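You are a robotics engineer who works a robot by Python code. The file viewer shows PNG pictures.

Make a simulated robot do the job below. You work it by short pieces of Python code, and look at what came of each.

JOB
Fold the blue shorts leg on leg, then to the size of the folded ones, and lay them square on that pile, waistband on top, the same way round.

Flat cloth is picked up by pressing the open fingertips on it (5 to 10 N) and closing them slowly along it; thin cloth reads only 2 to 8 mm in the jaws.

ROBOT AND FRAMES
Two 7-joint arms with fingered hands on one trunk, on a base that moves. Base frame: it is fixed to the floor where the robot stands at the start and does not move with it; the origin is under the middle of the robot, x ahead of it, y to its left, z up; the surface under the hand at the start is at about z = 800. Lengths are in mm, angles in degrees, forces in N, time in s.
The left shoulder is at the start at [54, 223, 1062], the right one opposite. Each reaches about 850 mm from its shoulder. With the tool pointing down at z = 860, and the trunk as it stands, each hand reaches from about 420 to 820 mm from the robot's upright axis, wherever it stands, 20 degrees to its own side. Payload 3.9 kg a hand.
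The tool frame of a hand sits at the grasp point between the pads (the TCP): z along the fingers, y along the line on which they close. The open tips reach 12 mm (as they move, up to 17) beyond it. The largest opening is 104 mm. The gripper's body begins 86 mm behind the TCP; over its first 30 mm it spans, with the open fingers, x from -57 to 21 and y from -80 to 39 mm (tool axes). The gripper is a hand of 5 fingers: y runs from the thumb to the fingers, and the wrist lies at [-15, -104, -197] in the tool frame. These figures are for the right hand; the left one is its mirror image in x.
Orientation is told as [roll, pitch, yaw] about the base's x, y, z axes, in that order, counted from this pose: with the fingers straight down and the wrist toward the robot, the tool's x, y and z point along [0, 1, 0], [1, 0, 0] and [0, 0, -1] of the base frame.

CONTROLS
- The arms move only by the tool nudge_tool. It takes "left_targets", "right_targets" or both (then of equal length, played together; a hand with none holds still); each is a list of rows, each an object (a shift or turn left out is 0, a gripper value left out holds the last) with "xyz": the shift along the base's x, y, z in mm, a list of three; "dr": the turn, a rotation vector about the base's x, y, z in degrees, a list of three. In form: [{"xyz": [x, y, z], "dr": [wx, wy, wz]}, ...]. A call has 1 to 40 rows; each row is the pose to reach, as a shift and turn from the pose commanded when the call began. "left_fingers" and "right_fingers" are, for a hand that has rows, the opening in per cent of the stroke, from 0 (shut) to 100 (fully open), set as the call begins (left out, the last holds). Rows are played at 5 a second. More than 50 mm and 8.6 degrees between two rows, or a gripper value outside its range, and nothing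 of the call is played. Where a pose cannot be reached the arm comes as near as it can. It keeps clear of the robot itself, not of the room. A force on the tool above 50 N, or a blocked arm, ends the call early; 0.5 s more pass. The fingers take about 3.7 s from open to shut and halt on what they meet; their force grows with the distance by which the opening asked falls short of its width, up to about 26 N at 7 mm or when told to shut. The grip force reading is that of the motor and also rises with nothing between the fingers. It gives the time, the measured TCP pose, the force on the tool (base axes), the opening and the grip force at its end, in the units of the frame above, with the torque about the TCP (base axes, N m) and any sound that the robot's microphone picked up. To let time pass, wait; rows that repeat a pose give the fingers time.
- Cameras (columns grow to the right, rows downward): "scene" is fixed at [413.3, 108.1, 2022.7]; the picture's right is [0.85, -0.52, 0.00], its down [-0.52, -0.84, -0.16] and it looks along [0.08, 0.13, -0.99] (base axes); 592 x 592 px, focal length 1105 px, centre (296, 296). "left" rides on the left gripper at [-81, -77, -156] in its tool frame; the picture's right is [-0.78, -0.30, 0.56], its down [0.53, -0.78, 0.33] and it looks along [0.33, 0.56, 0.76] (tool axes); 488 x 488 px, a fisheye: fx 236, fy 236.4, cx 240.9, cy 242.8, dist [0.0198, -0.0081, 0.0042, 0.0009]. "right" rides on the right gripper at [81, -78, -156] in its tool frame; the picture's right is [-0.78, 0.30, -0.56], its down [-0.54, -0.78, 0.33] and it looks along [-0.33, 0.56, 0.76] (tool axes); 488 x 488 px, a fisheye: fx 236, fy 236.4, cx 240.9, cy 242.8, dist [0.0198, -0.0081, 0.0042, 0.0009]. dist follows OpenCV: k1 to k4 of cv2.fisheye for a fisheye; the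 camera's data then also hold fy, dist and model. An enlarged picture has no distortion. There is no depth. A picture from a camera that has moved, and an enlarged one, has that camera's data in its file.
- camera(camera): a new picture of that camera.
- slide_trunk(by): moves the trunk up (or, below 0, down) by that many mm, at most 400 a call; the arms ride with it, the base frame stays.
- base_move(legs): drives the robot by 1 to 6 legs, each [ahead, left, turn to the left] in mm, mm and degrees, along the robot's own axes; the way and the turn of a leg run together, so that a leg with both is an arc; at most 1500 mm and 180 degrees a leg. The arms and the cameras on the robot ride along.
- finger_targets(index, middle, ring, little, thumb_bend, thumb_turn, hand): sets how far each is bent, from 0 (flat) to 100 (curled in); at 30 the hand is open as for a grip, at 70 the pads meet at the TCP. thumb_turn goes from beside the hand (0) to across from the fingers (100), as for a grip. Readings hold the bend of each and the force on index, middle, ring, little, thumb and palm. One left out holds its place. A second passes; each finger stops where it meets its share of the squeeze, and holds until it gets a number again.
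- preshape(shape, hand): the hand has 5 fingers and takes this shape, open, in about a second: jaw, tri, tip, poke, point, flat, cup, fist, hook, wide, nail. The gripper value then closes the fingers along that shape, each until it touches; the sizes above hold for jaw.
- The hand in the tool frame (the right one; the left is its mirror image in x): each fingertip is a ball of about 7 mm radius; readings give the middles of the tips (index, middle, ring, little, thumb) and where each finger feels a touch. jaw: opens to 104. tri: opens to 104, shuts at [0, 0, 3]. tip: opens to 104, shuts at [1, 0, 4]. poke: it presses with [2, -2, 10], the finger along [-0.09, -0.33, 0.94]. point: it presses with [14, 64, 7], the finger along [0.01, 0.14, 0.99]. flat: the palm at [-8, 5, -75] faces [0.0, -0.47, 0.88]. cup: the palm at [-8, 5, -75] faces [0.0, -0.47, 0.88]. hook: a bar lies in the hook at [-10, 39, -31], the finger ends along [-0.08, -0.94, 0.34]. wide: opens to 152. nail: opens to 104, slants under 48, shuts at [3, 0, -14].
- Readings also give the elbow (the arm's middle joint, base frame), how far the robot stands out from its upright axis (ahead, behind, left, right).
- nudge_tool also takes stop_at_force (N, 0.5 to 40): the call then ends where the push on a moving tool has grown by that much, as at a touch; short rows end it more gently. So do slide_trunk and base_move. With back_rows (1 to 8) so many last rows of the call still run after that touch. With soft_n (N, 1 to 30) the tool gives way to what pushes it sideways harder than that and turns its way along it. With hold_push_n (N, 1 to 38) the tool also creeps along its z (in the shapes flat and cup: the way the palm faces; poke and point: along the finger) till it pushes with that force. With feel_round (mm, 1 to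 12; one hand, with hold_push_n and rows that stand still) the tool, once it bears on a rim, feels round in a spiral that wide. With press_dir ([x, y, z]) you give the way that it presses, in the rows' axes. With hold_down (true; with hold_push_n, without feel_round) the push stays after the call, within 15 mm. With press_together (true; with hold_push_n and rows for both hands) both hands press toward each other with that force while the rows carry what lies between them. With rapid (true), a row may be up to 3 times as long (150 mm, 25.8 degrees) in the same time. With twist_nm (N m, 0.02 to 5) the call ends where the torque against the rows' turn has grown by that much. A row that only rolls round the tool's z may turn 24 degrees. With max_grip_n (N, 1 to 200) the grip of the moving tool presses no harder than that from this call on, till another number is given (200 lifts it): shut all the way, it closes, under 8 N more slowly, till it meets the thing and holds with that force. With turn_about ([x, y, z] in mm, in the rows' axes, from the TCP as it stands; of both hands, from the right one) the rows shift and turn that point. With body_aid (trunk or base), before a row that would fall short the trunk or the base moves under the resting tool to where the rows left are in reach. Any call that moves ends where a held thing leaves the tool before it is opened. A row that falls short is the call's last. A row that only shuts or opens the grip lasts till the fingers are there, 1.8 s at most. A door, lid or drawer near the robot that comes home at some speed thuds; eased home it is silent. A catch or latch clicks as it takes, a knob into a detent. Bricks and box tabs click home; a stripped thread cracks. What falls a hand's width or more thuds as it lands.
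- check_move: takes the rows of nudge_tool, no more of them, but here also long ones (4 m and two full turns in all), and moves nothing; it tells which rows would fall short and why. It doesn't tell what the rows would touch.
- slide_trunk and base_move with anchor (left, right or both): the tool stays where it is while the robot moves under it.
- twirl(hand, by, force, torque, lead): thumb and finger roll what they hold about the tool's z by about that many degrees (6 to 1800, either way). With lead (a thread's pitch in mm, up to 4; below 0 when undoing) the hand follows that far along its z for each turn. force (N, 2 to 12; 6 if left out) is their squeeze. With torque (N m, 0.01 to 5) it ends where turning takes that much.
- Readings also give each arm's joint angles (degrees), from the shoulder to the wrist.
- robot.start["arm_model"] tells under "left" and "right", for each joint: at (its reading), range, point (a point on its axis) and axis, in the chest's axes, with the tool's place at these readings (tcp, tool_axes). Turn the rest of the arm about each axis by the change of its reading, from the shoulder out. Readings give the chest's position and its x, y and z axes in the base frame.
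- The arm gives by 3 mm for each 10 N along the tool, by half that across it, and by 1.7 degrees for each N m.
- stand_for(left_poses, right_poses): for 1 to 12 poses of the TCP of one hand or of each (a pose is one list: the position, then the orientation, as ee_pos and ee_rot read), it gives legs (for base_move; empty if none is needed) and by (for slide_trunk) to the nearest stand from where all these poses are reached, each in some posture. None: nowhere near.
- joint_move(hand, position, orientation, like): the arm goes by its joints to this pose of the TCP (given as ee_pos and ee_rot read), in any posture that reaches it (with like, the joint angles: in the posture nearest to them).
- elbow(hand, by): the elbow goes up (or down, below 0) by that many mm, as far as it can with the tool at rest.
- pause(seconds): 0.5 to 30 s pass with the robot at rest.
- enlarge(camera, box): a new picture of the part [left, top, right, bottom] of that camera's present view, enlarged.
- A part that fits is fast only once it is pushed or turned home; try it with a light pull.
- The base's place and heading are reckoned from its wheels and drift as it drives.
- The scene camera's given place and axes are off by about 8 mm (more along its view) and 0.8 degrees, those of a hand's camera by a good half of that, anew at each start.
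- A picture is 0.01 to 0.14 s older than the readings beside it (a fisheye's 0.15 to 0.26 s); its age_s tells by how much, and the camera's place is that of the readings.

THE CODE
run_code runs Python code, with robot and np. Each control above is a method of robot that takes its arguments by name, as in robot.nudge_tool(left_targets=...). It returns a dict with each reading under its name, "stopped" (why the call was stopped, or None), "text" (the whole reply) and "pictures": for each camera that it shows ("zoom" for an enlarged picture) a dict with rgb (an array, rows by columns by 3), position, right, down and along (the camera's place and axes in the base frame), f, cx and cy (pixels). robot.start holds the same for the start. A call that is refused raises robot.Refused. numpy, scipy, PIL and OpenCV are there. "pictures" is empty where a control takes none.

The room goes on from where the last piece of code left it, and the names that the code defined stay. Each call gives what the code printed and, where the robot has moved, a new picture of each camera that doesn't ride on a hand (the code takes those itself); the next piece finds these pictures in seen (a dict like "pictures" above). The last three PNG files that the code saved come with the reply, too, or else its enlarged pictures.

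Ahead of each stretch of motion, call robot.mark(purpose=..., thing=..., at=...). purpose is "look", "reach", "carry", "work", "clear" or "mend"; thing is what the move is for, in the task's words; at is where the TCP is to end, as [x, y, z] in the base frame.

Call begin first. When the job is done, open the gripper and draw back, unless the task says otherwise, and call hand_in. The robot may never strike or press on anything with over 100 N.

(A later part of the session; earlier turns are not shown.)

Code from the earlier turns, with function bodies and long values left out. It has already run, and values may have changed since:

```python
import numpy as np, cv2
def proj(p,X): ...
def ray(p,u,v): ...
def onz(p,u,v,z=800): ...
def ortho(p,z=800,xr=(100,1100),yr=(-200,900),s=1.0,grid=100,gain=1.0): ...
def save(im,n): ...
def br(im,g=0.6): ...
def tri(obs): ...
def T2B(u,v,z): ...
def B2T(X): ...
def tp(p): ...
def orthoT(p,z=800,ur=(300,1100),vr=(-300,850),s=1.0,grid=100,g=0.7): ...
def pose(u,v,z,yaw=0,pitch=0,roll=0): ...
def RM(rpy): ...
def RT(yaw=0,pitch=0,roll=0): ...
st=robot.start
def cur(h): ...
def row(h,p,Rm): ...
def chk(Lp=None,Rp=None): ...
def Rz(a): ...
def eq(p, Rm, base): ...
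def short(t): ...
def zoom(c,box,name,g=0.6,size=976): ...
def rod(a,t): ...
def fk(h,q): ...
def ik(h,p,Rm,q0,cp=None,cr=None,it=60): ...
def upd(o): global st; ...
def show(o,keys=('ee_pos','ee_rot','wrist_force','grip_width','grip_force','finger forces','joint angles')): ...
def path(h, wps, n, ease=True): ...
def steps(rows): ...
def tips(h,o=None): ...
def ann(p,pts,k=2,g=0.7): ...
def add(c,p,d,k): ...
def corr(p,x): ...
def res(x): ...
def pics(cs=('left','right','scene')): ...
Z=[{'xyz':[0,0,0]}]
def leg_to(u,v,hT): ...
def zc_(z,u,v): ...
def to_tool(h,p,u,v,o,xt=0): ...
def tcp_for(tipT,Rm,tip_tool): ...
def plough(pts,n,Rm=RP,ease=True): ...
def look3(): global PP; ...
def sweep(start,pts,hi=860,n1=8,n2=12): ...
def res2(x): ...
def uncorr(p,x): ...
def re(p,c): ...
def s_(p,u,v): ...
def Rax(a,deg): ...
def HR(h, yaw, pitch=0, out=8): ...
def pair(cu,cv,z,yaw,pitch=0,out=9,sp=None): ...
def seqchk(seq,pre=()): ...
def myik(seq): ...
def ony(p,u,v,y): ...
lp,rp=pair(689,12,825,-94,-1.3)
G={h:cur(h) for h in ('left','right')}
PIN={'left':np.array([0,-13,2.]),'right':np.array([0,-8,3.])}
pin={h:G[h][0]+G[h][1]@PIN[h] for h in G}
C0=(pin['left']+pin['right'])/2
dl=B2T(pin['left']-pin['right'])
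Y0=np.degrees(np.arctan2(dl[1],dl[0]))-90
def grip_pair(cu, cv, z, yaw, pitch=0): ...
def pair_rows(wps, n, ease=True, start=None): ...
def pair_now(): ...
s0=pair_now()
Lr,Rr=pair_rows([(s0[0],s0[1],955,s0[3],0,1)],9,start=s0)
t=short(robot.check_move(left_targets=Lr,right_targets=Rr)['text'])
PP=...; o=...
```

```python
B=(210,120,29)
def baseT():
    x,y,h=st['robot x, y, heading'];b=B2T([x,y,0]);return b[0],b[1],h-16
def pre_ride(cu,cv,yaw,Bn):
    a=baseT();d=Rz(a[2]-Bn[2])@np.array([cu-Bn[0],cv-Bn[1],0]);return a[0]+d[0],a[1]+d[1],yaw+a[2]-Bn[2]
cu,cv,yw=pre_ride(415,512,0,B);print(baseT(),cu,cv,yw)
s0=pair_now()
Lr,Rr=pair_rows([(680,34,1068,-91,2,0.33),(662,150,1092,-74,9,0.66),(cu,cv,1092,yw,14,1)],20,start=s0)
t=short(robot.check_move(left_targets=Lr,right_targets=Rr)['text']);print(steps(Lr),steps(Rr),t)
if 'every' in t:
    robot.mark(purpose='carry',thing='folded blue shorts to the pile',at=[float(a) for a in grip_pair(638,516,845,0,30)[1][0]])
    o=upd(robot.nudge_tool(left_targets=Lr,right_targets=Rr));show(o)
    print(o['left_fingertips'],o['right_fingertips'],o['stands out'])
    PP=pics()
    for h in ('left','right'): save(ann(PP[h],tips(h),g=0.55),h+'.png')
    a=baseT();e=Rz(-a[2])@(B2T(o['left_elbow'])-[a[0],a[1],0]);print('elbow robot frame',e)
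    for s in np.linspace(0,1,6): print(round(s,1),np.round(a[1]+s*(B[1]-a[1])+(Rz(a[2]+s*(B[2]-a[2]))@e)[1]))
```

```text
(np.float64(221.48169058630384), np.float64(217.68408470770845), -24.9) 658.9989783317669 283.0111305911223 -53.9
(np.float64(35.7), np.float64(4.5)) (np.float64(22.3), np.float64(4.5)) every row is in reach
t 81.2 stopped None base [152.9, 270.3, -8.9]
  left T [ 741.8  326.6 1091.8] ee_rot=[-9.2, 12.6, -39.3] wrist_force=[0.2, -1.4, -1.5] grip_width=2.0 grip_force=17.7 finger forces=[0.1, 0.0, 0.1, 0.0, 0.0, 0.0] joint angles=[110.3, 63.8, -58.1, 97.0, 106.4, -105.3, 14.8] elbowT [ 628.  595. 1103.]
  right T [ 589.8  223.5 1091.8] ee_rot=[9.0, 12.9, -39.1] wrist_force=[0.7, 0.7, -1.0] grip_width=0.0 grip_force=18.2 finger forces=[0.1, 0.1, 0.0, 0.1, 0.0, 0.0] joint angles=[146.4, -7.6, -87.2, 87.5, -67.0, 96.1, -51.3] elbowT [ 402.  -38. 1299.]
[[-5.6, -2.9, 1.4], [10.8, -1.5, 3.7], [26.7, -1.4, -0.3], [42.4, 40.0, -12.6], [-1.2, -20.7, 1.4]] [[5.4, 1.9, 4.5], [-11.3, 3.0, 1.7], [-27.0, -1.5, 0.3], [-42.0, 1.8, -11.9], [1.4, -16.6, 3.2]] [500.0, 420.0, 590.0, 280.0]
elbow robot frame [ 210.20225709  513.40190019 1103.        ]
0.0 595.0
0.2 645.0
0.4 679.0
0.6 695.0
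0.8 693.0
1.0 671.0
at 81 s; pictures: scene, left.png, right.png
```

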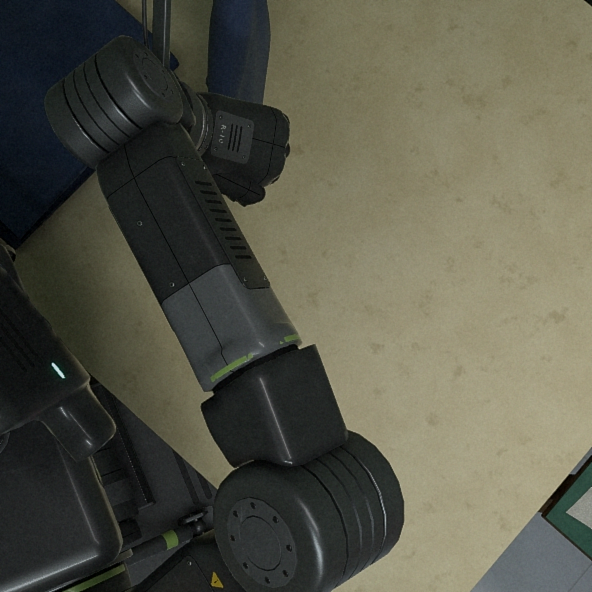

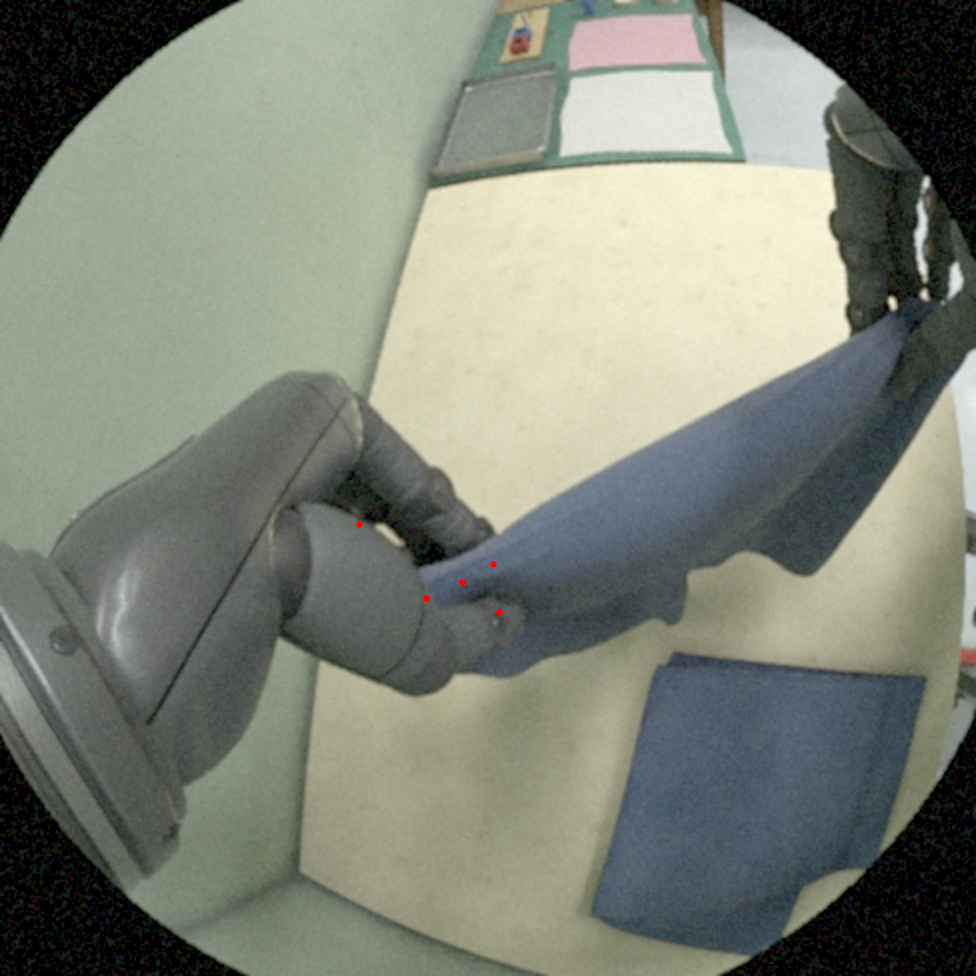

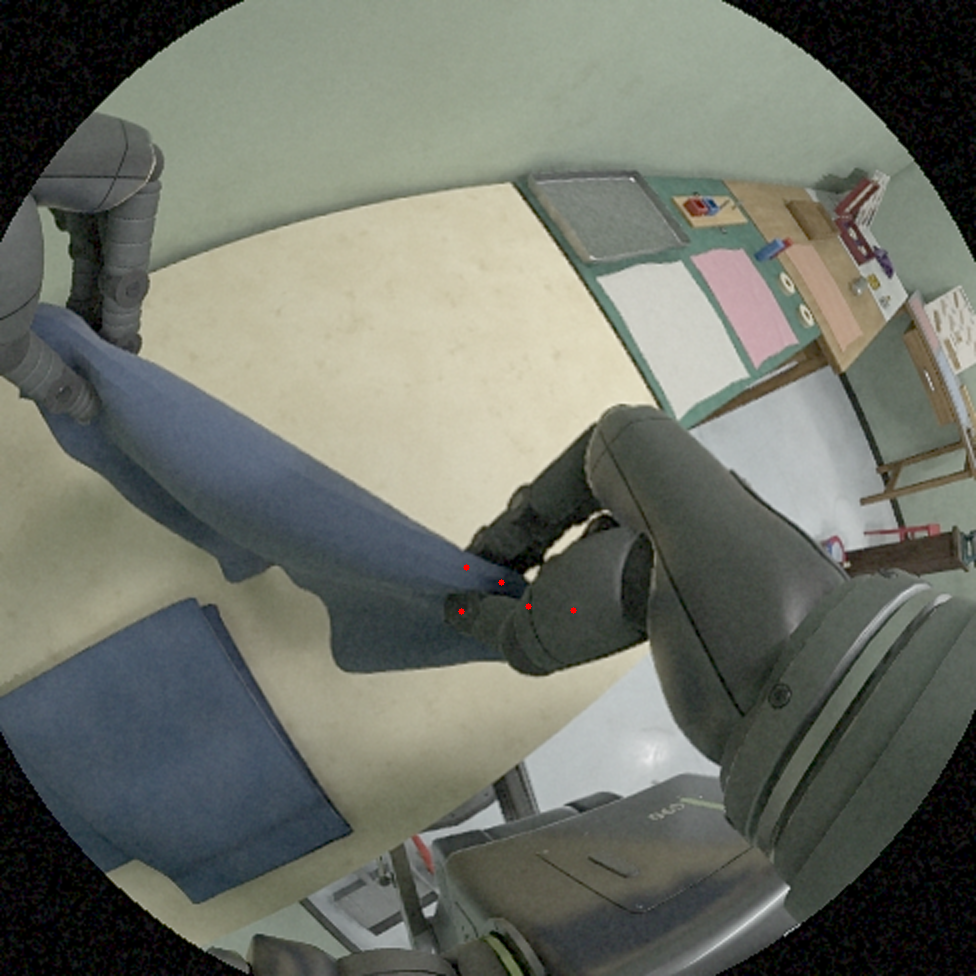

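```python
def legs_through(goals):
    x,y,h=st['robot x, y, heading'];out=[]
    for u,v,hT in goals:
        b=T2B(u,v,0);dth=hT+16-h;d=Rz(-(h+dth/2))@np.array([b[0]-x,b[1]-y,0]);a=np.radians(dth)/2
        k=np.sin(a)/a if abs(a)>1e-6 else 1
        out.append([float(d[0]/k),float(d[1]/k),float(dth)]);x,y,h=b[0],b[1],hT+16
    return out
lg=legs_through([(212,138,5),B]);print(lg)
o=upd(robot.base_move(legs=lg));show(o);print(baseT(),np.round(pair_now(),1))
print(o['left_fingertips'],o['right_fingertips'],o['stands out'])
PP=pics()
for h in ('left','right'): save(ann(PP[h],tips(h),g=0.55),h+'.png')
im=np.hstack([orthoT(PP[c],z=822,ur=(300,800),vr=(300,800),s=1.4,grid=50,g=0.5) for c in ('left','right')]);save(im,'a.png')
```

```text
[[4.480097575968393, -81.04032813159772, 29.9], [-7.228027212685535, -16.75093693925329, 24.0]]
t 87.1 stopped None base [168.0, 180.0, 45.4]
  left T [ 430.   607.2 1091.2] ee_rot=[-9.3, 12.7, 14.9] wrist_force=[1.2, -0.5, -1.4] grip_width=1.7 grip_force=18.1 finger forces=[0.0, 0.0, 0.0, 0.1, 0.1, 0.1] joint angles=[110.3, 63.8, -58.1, 97.0, 106.4, -105.4, 14.6] elbowT [ 145.  671. 1103.]
  right T [ 425.6  423.5 1091.1] ee_rot=[8.9, 12.9, 15.1] wrist_force=[-0.1, 1.0, -1.1] grip_width=0.0 grip_force=17.9 finger forces=[0.0, 0.1, 0.0, 0.0, 0.1, 0.0] joint angles=[146.3, -7.7, -87.3, 87.4, -67.0, 96.2, -51.3] elbowT [ 527.  119. 1299.]
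(np.float64(211.1066889646974), np.float64(126.72002949164154), 29.4) [4.1700e+02 5.1560e+02 1.0911e+03 1.0000e-01 1.4300e+01]
[[-5.6, -2.9, 1.4], [11.5, -1.3, 3.9], [26.7, -1.4, -0.3], [42.4, 40.0, -12.6], [-0.5, -20.7, 2.7]] [[5.4, 1.9, 4.5], [-11.3, 2.8, 2.1], [-26.9, -2.2, -1.2], [-42.0, 1.8, -11.9], [3.9, -16.7, 3.3]] [500.0, 420.0, 590.0, 280.0]
at 87 s; pictures: scene, left.png, right.png, a.png
```

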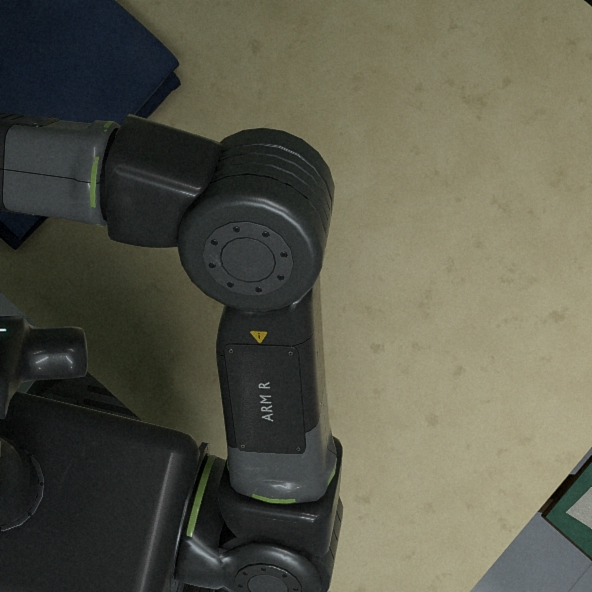

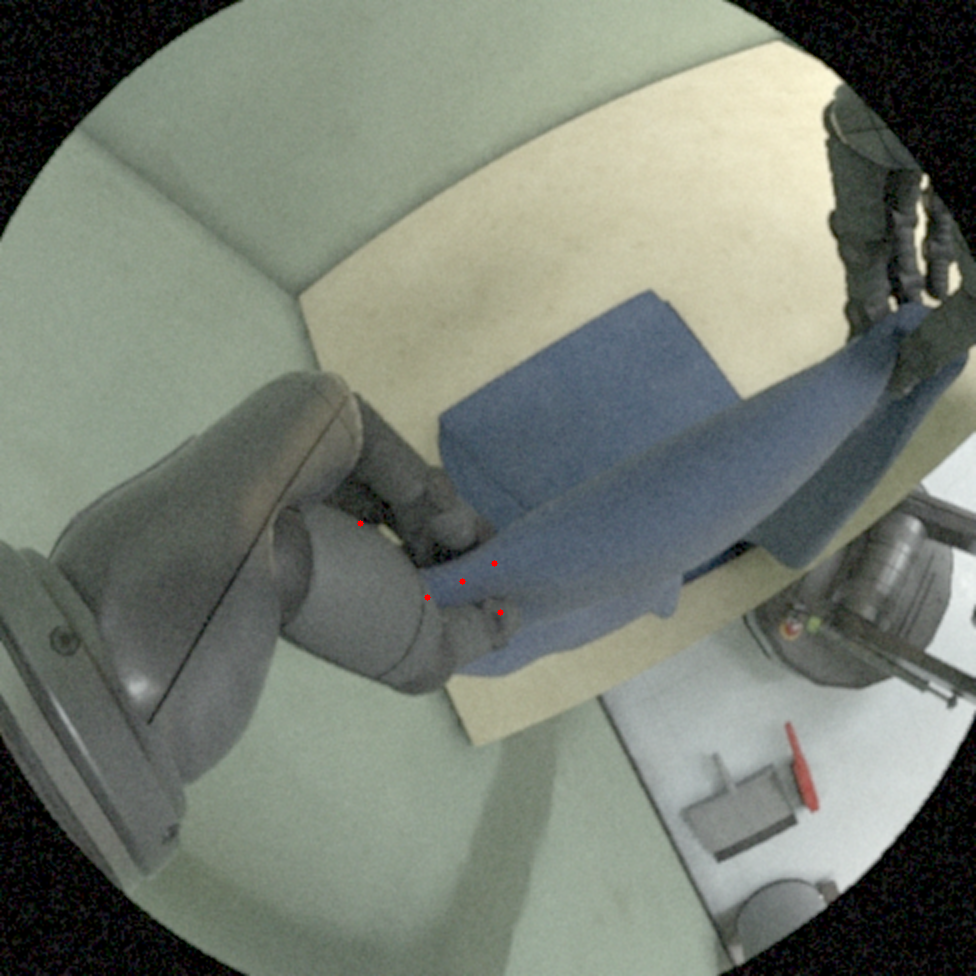

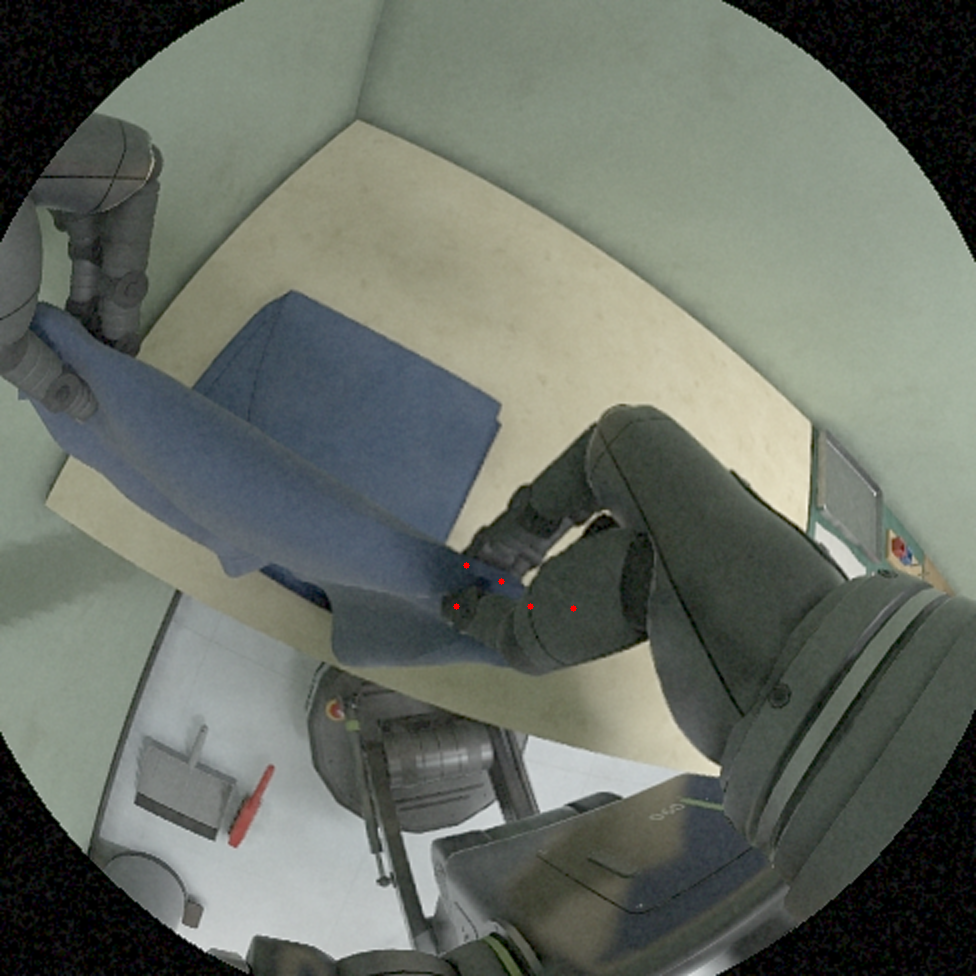

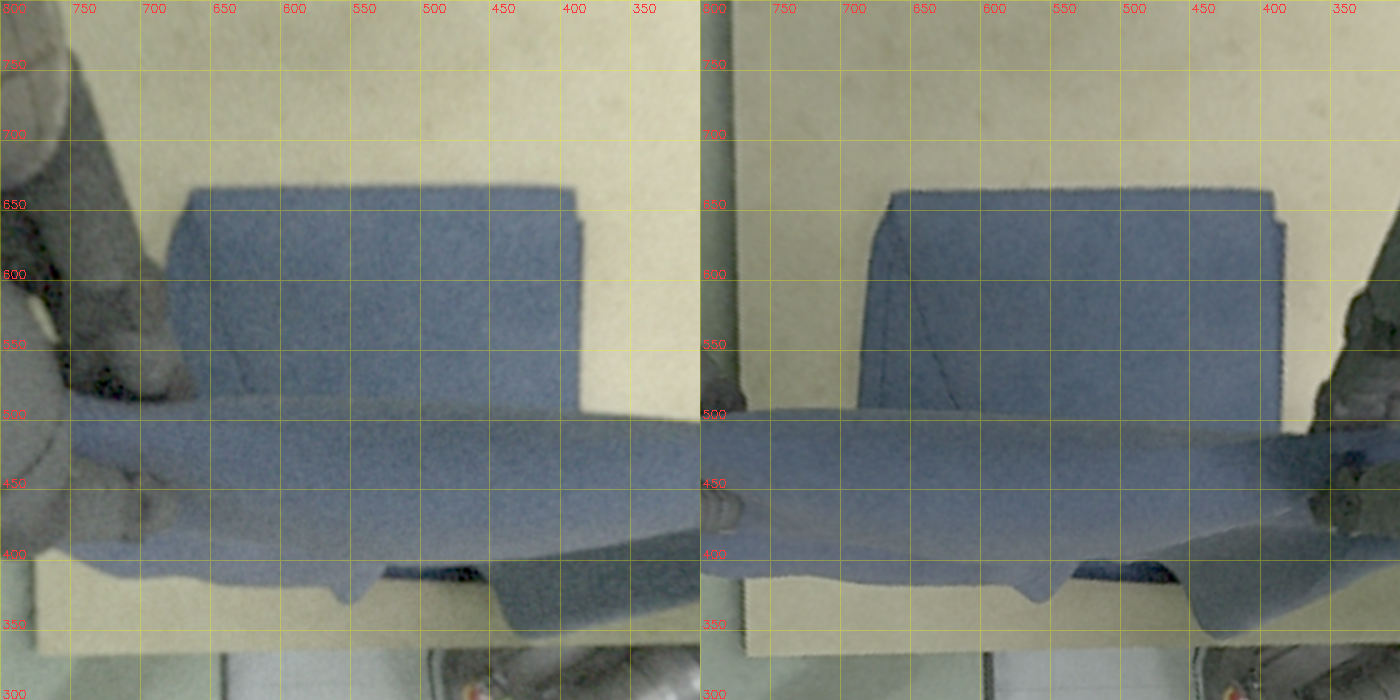

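```python
for nm,a,b in [('waist centre corner',(803,568),(342,668)),('waist side corner',(668,616),(235,576))]:
    X,e=tri([(PP['left'],a[0]/2,a[1]/2),(PP['right'],b[0]/2,b[1]/2)]);print(nm,np.round(B2T(X)),e)
s0=pair_now()
for us,pt in [(388,22),(395,20),(405,18)]:
    Lr,Rr=pair_rows([(us,517,1076,0,pt,0.3),(us+22,518,1034,0,pt+2,0.65),(447,518,990,0,pt+5,1)],11,start=s0)
    t=short(robot.check_move(left_targets=Lr,right_targets=Rr)['text']);print(us,pt,steps(Lr),t)
    q=np.array(st['left_joint angles']);b=baseT();Q=Rz(-(b[2]+16));bb=T2B(b[0],b[1],0)
    for w in [(us,517,1076,0,pt),(447,518,990,0,pt+5),(540,518,915,0,30),(632,518,848,0,32)]:
        p,Rm=grip_pair(*w)[0];q,e,pts=ik('left',Q@(p-bb),Q@Rm,q,it=100);print('   ',round(e),np.round(q),np.round(B2T(Q.T@pts[3]+bb)))
```

```text
waist centre corner [343. 428. 839.] [array([0.4, 0.7]), array([ 0.3, -0.8])]
waist side corner [370. 552. 822.] [array([-0.4, -0.8]), array([-0.4,  0.7])]
388 22 (np.float64(18.3), np.float64(2.4)) every row is in reach
    0 [ 109.   65.  -60.   98.  108. -111.   15.] [ 137.  673. 1100.]
    0 [ 101.   59.  -66.   95.  100. -102.   13.] [ 176.  674. 1076.]
    0 [ 96.  44. -72.  78.  92. -96.   9.] [ 261.  656. 1054.]
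    0 [ 93.  25. -76.  48.  87. -90.  -3.] [ 357.  601. 1038.]
395 20 (np.float64(18.4), np.float64(1.7)) every row is in reach
    0 [ 109.   65.  -60.   98.  107. -109.   14.] [ 137.  673. 1099.]
    0 [ 100.   60.  -66.   97.  100. -101.   13.] [ 169.  674. 1075.]
    0 [ 96.  44. -72.  78.  92. -96.   9.] [ 261.  656. 1054.]
    0 [ 93.  25. -76.  48.  87. -90.  -3.] [ 357.  601. 1038.]
405 18 (np.float64(18.5), np.float64(1.1)) every row is in reach
    0 [ 109.   65.  -59.   98.  107. -107.   14.] [ 139.  673. 1099.]
    0 [100.  62. -65.  98. 100. -99.  13.] [ 162.  675. 1074.]
    0 [ 96.  44. -72.  78.  92. -96.   9.] [ 261.  656. 1054.]
    0 [ 93.  25. -76.  48.  87. -90.  -3.] [ 357.  601. 1038.]
at 90 s; pictures: scene
```

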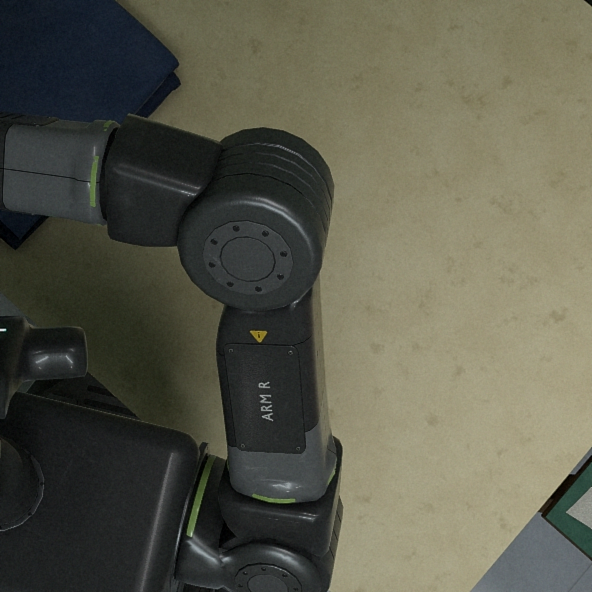

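```python
s0=pair_now()
Lr,Rr=pair_rows([(392,517,1086,0,21,0.3),(408,518,1045,0,23,0.62),(446,518,996,0,26,1)],11,start=s0)
t=short(robot.check_move(left_targets=Lr,right_targets=Rr)['text']);print(steps(Lr),t)
if 'every' in t:
    o=upd(robot.nudge_tool(left_targets=Lr,right_targets=Rr));show(o);print(np.round(pair_now(),1))
    print(o['left_fingertips'],o['right_fingertips'],o['stands out'])
    PP=pics()
    for h in ('left','right'): save(ann(PP[h],tips(h),g=0.55),h+'.png')
    zoom('scene',[0,0,280,280],'z1.png',g=0.5)
```

```text
(np.float64(20.1), np.float64(2.0)) every row is in reach
t 92.6 stopped None base [168.0, 180.0, 45.4]
  left T [458.8 609.7 992.5] ee_rot=[-9.1, 24.7, 14.5] wrist_force=[1.1, -1.3, -0.8] grip_width=1.7 grip_force=17.8 finger forces=[0.1, 0.0, 0.0, 0.0, 0.0, 0.0] joint angles=[104.0, 60.1, -69.2, 96.1, 101.4, -101.4, 13.3] elbowT [ 171.  673. 1084.]
  right T [453.9 425.4 994.6] ee_rot=[8.6, 24.3, 14.4] wrist_force=[-0.4, 1.3, -0.5] grip_width=0.0 grip_force=18.0 finger forces=[0.0, 0.0, 0.0, 0.1, 0.0, 0.0] joint angles=[133.3, -2.2, -94.0, 95.6, -70.7, 84.2, -48.6] elbowT [ 589.  118. 1245.]
[ 4.458e+02  5.179e+02  9.957e+02 -2.000e-01  2.570e+01]
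[[-5.6, -2.9, 1.4], [11.5, -1.3, 3.9], [26.7, -1.4, -0.3], [42.4, 40.0, -12.6], [-0.5, -20.7, 2.7]] [[5.4, 1.9, 4.5], [-11.3, 2.8, 2.1], [-26.9, -2.2, -1.2], [-42.0, 1.8, -11.9], [3.9, -16.7, 3.3]] [540.0, 420.0, 570.0, 280.0]
at 93 s; pictures: scene, left.png, right.png, z1.png
```

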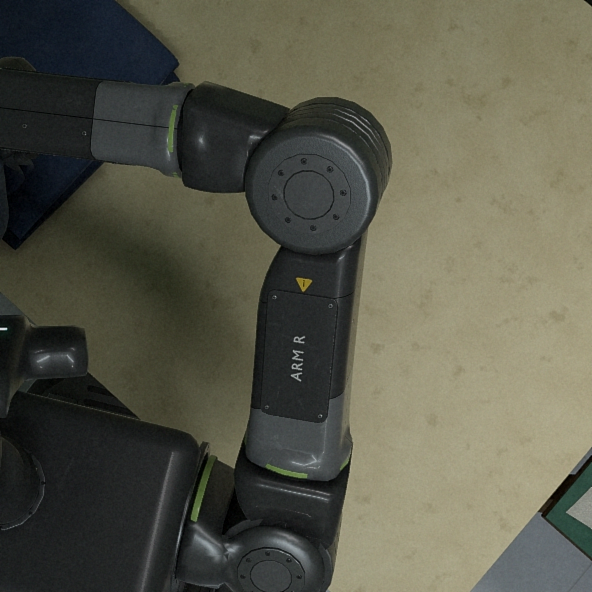

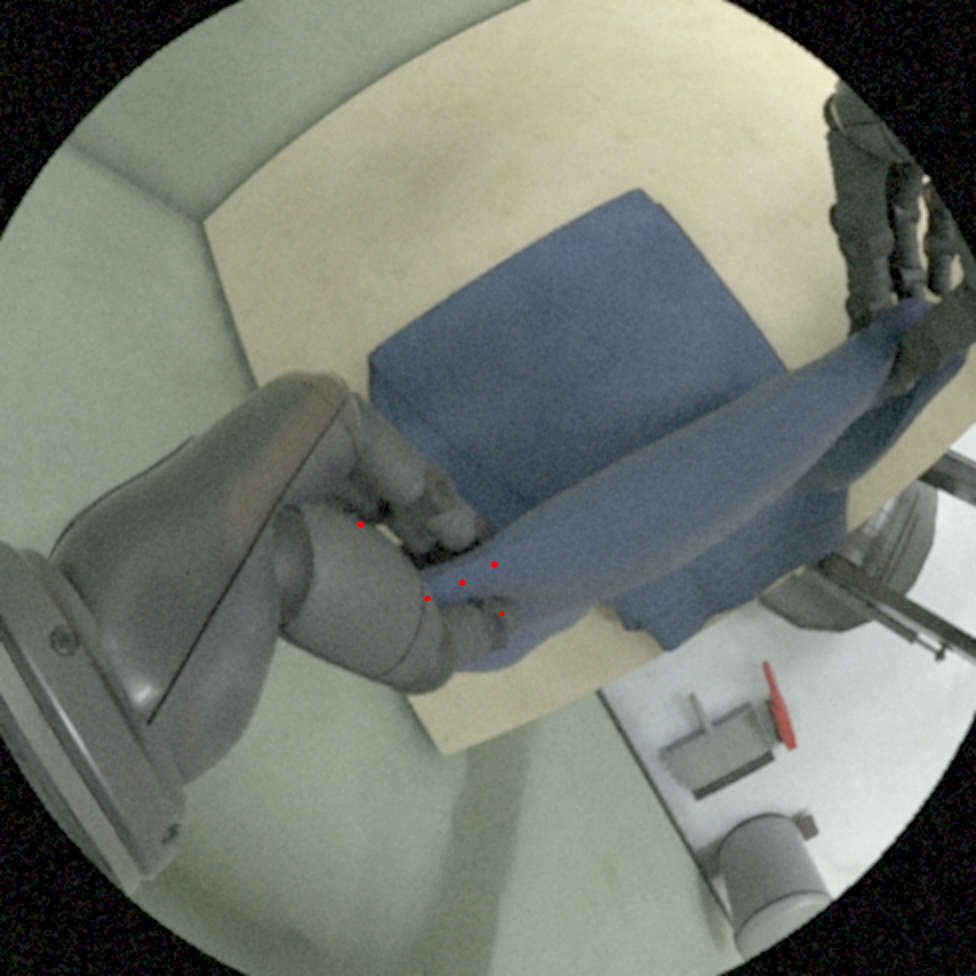

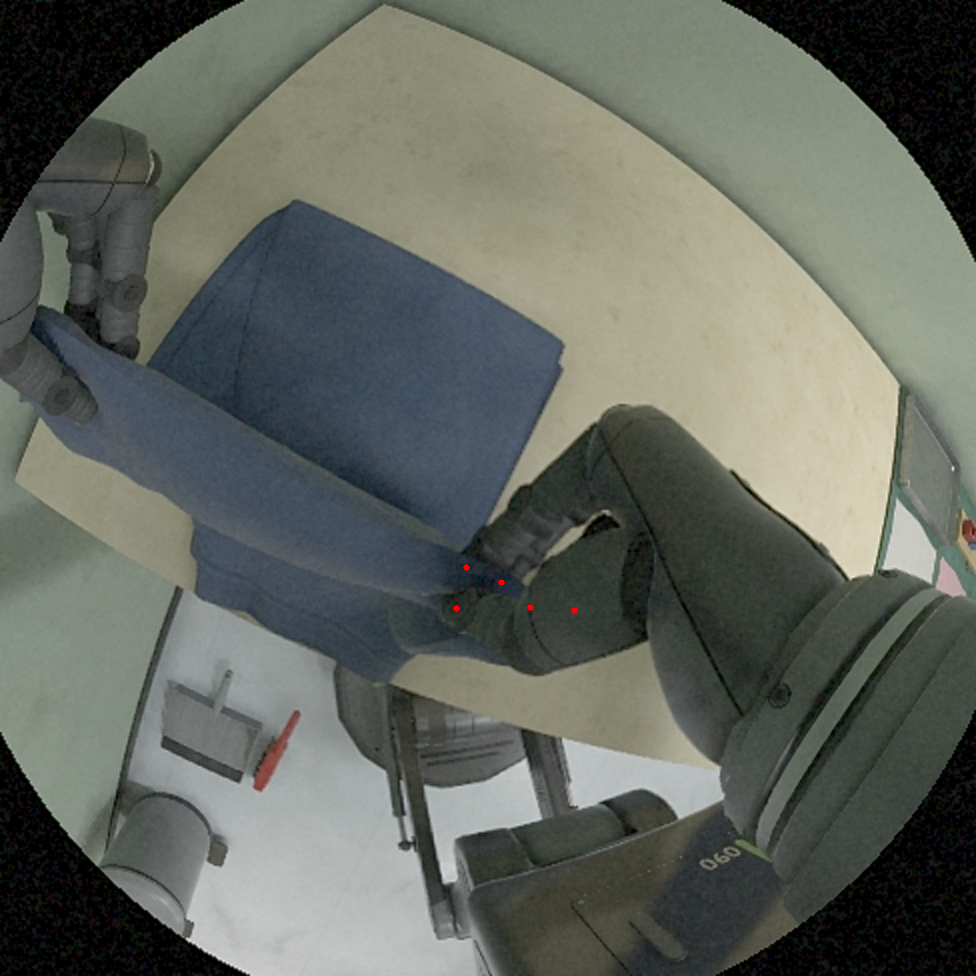

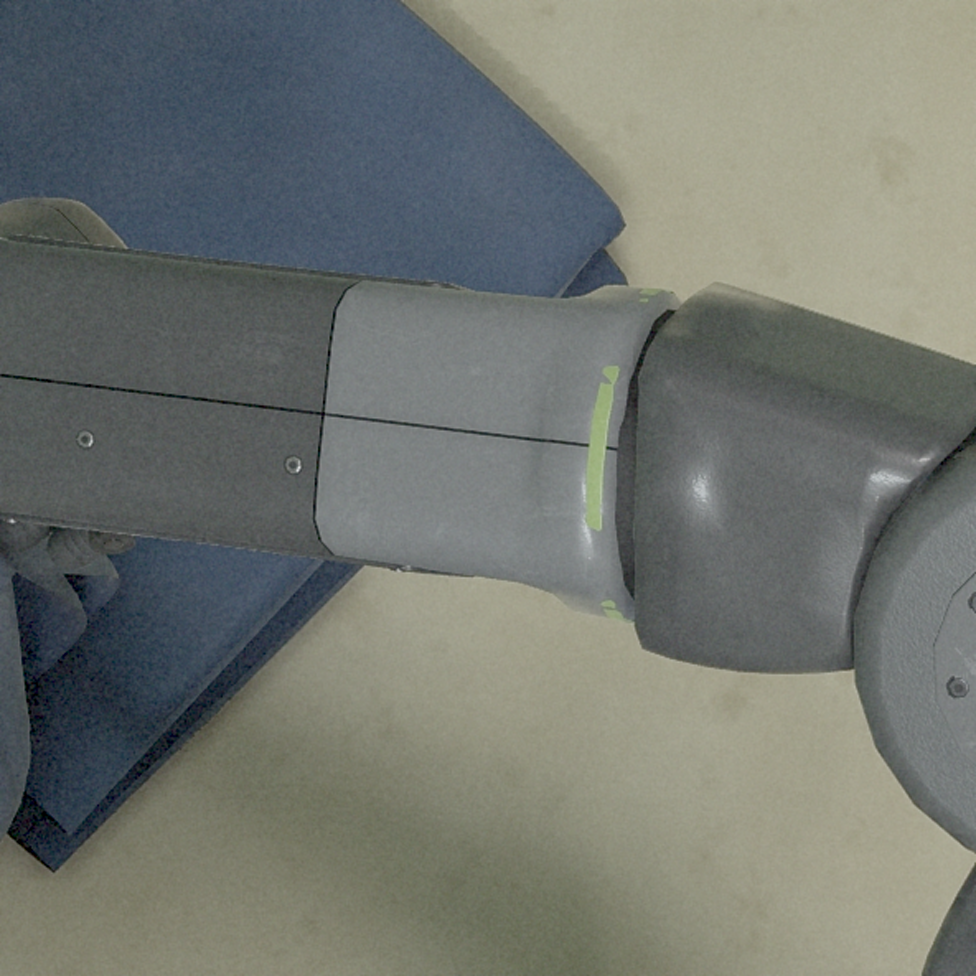

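```python
s0=pair_now()
Lr,Rr=pair_rows([(530,518,937,0,29,0.52),(612,518,878,0,32,1)],11,start=s0)
t=short(robot.check_move(left_targets=Lr,right_targets=Rr)['text']);print(steps(Lr),t)
if 'every' in t:
    o=upd(robot.nudge_tool(left_targets=Lr,right_targets=Rr));show(o);print(np.round(pair_now(),1))
    print(o['left_fingertips'],o['right_fingertips'],o['stands out'])
    PP=pics()
    for h in ('left','right'): save(ann(PP[h],tips(h),g=0.55),h+'.png')
    im=np.hstack([orthoT(PP[c],z=830,ur=(300,750),vr=(300,780),s=1.5,grid=50,g=0.5) for c in ('left','right')]);save(im,'a.png')
```

```text
(np.float64(24.0), np.float64(0.7)) every row is in reach
t 95.7 stopped None base [168.0, 180.0, 45.4]
  left T [623.7 609.4 874. ] ee_rot=[-9.7, 30.7, 14.4] wrist_force=[0.6, -1.0, -0.2] grip_width=1.7 grip_force=18.0 finger forces=[0.1, 0.1, 0.0, 0.1, 0.1, 0.0] joint angles=[96.8, 30.5, -77.7, 57.8, 90.5, -92.2, 1.7] elbowT [ 333.  619. 1053.]
  right T [619.5 425.4 875.5] ee_rot=[8.0, 30.6, 14.7] wrist_force=[-1.1, 1.0, -0.2] grip_width=0.0 grip_force=18.3 finger forces=[0.0, 0.0, 0.0, 0.0, 0.1, 0.0] joint angles=[115.6, 9.0, -105.8, 84.1, -80.2, 74.3, -71.9] elbowT [ 660.   83. 1148.]
[ 6.113e+02  5.177e+02  8.780e+02 -1.000e-01  3.200e+01]
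[[-5.6, -2.9, 1.4], [11.5, -1.3, 3.9], [26.7, -1.4, -0.3], [42.4, 40.0, -12.6], [-0.5, -20.7, 2.7]] [[5.4, 1.9, 4.5], [-11.3, 2.8, 2.1], [-26.9, -2.2, -1.2], [-42.0, 1.8, -11.9], [3.9, -16.7, 3.3]] [680.0, 420.0, 440.0, 320.0]
at 96 s; pictures: scene, left.png, right.png, a.png
```

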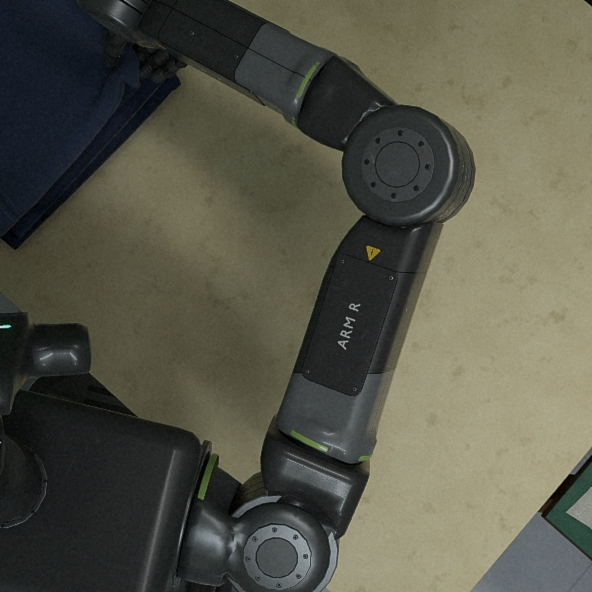

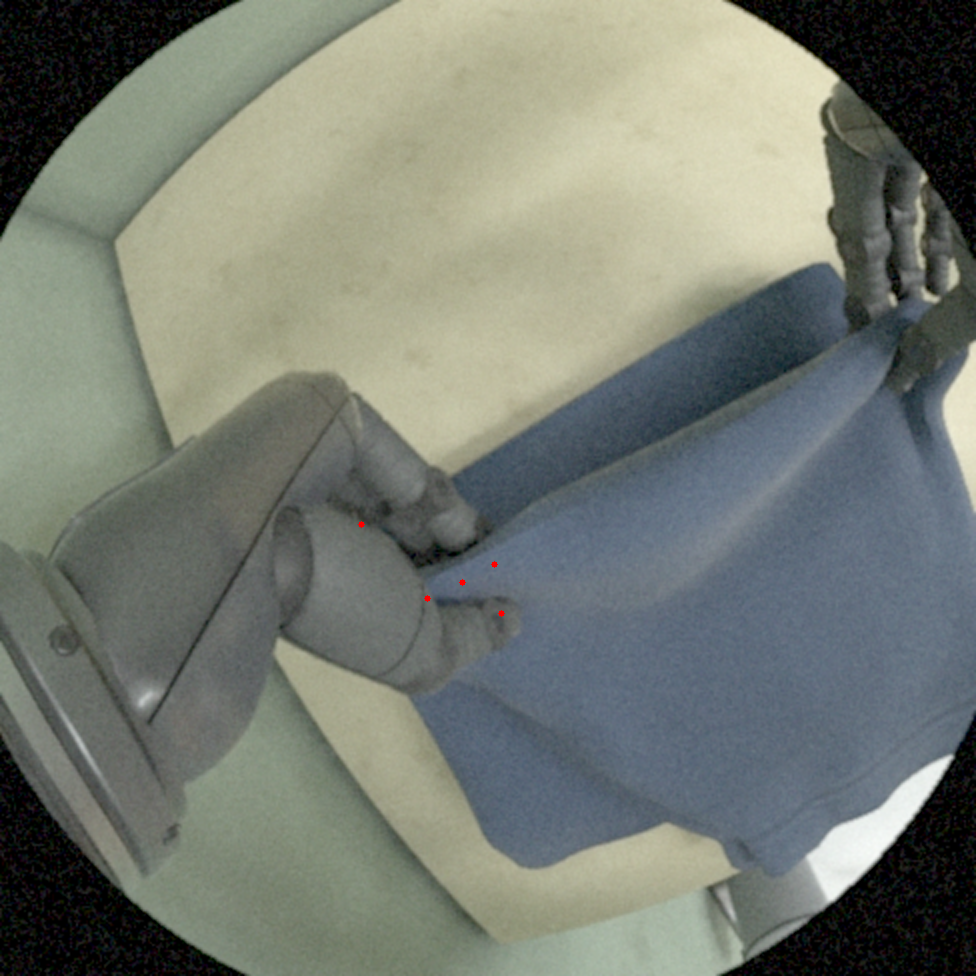

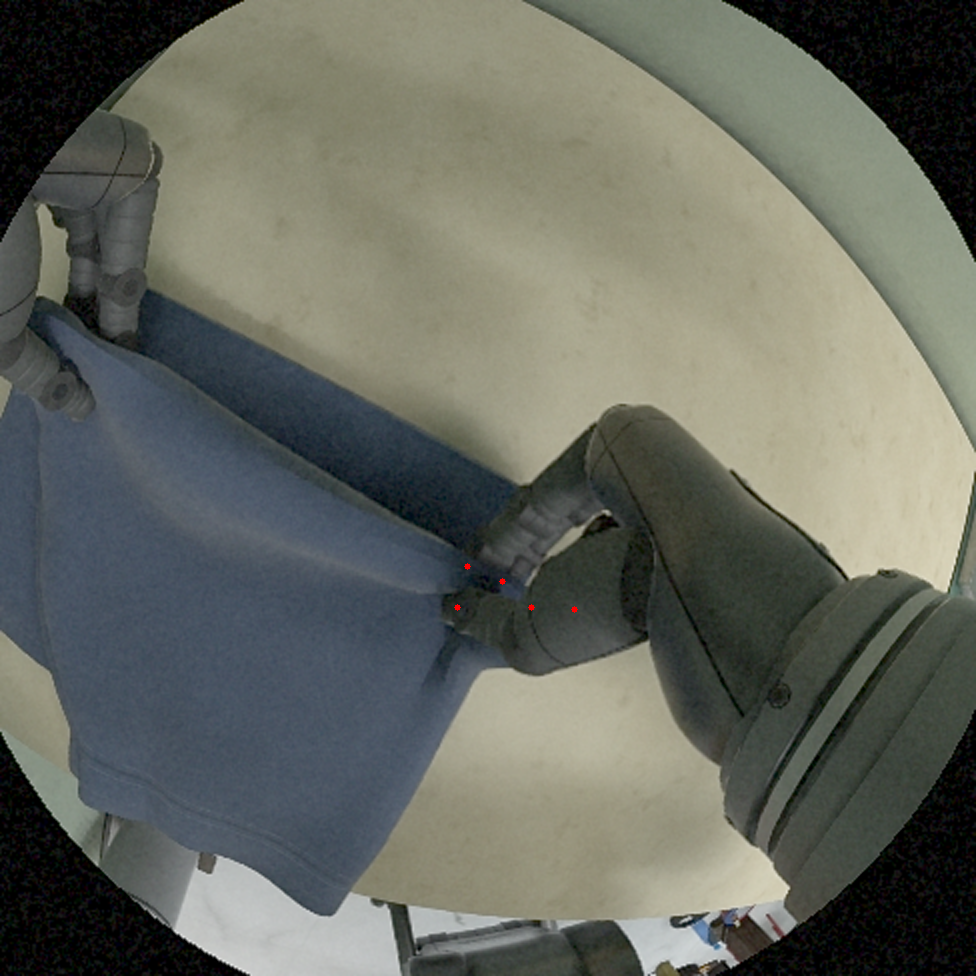

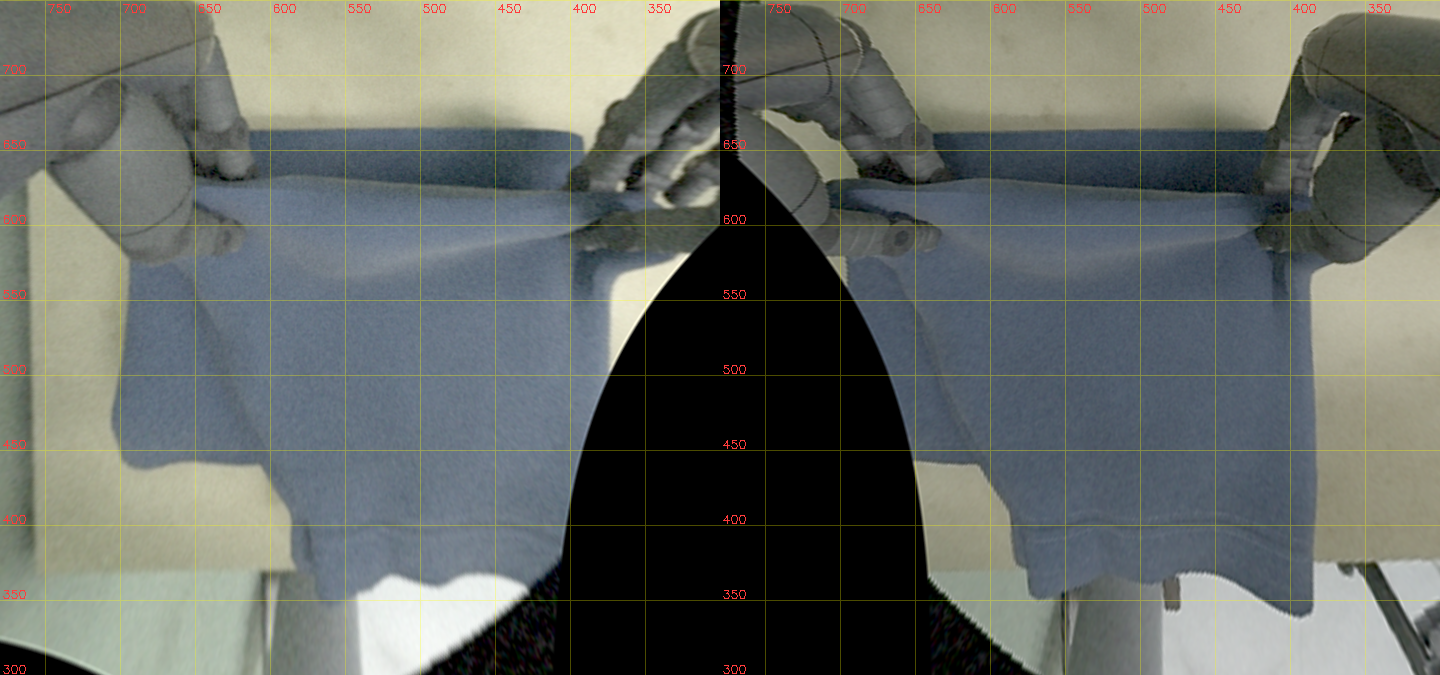

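```python
s0=pair_now()
Lr,Rr=pair_rows([(648,518,851,-0.5,34,1)],6,start=s0)
t=short(robot.check_move(left_targets=Lr,right_targets=Rr)['text']);print(steps(Lr),t)
if 'every' in t:
    o=upd(robot.nudge_tool(left_targets=Lr,right_targets=Rr));show(o);print(np.round(pair_now(),1))
    print(np.round([B2T(x) for x in tips('left')]),np.round([B2T(x) for x in tips('right')]))
    PP=pics()
    zoom('scene',[0,0,280,280],'z1.png',g=0.5)
    save(np.hstack([ann(PP[h],tips(h),g=0.55) for h in ('left','right')]),'b.png')
    im=np.hstack([orthoT(PP[c],z=832,ur=(300,750),vr=(300,780),s=1.5,grid=50,g=0.5) for c in ('left','right')]);save(im,'a.png')
```

```text
(np.float64(9.7), np.float64(0.4)) every row is in reach
t 98.5 stopped None base [168.0, 180.0, 45.4]
  left T [661.8 609.3 847.3] ee_rot=[-9.6, 32.2, 13.7] wrist_force=[-0.3, -1.1, 1.0] grip_width=1.7 grip_force=17.9 finger forces=[0.0, 0.0, 0.1, 0.0, 0.0, 0.0] joint angles=[96.1, 19.1, -78.5, 38.4, 88.6, -91.0, -7.2] elbowT [ 382.  579. 1048.]
  right T [654.8 425.5 849.2] ee_rot=[8.3, 32.8, 14.2] wrist_force=[-2.1, 0.4, 1.7] grip_width=0.0 grip_force=18.1 finger forces=[0.0, 0.0, 0.0, 0.0, 0.1, 0.0] joint angles=[111.1, 10.0, -106.5, 77.4, -80.3, 72.8, -78.6] elbowT [ 667.   81. 1123.]
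[648.1 517.8 851.8  -1.   34.2]
[[659. 604. 848.]
 [658. 620. 843.]
 [661. 636. 843.]
 [700. 652. 831.]
 [643. 609. 856.]] [[655. 431. 845.]
 [655. 415. 845.]
 [651. 399. 848.]
 [658. 382. 853.]
 [639. 430. 856.]]
at 98 s; pictures: scene, z1.png, b.png, a.png
```

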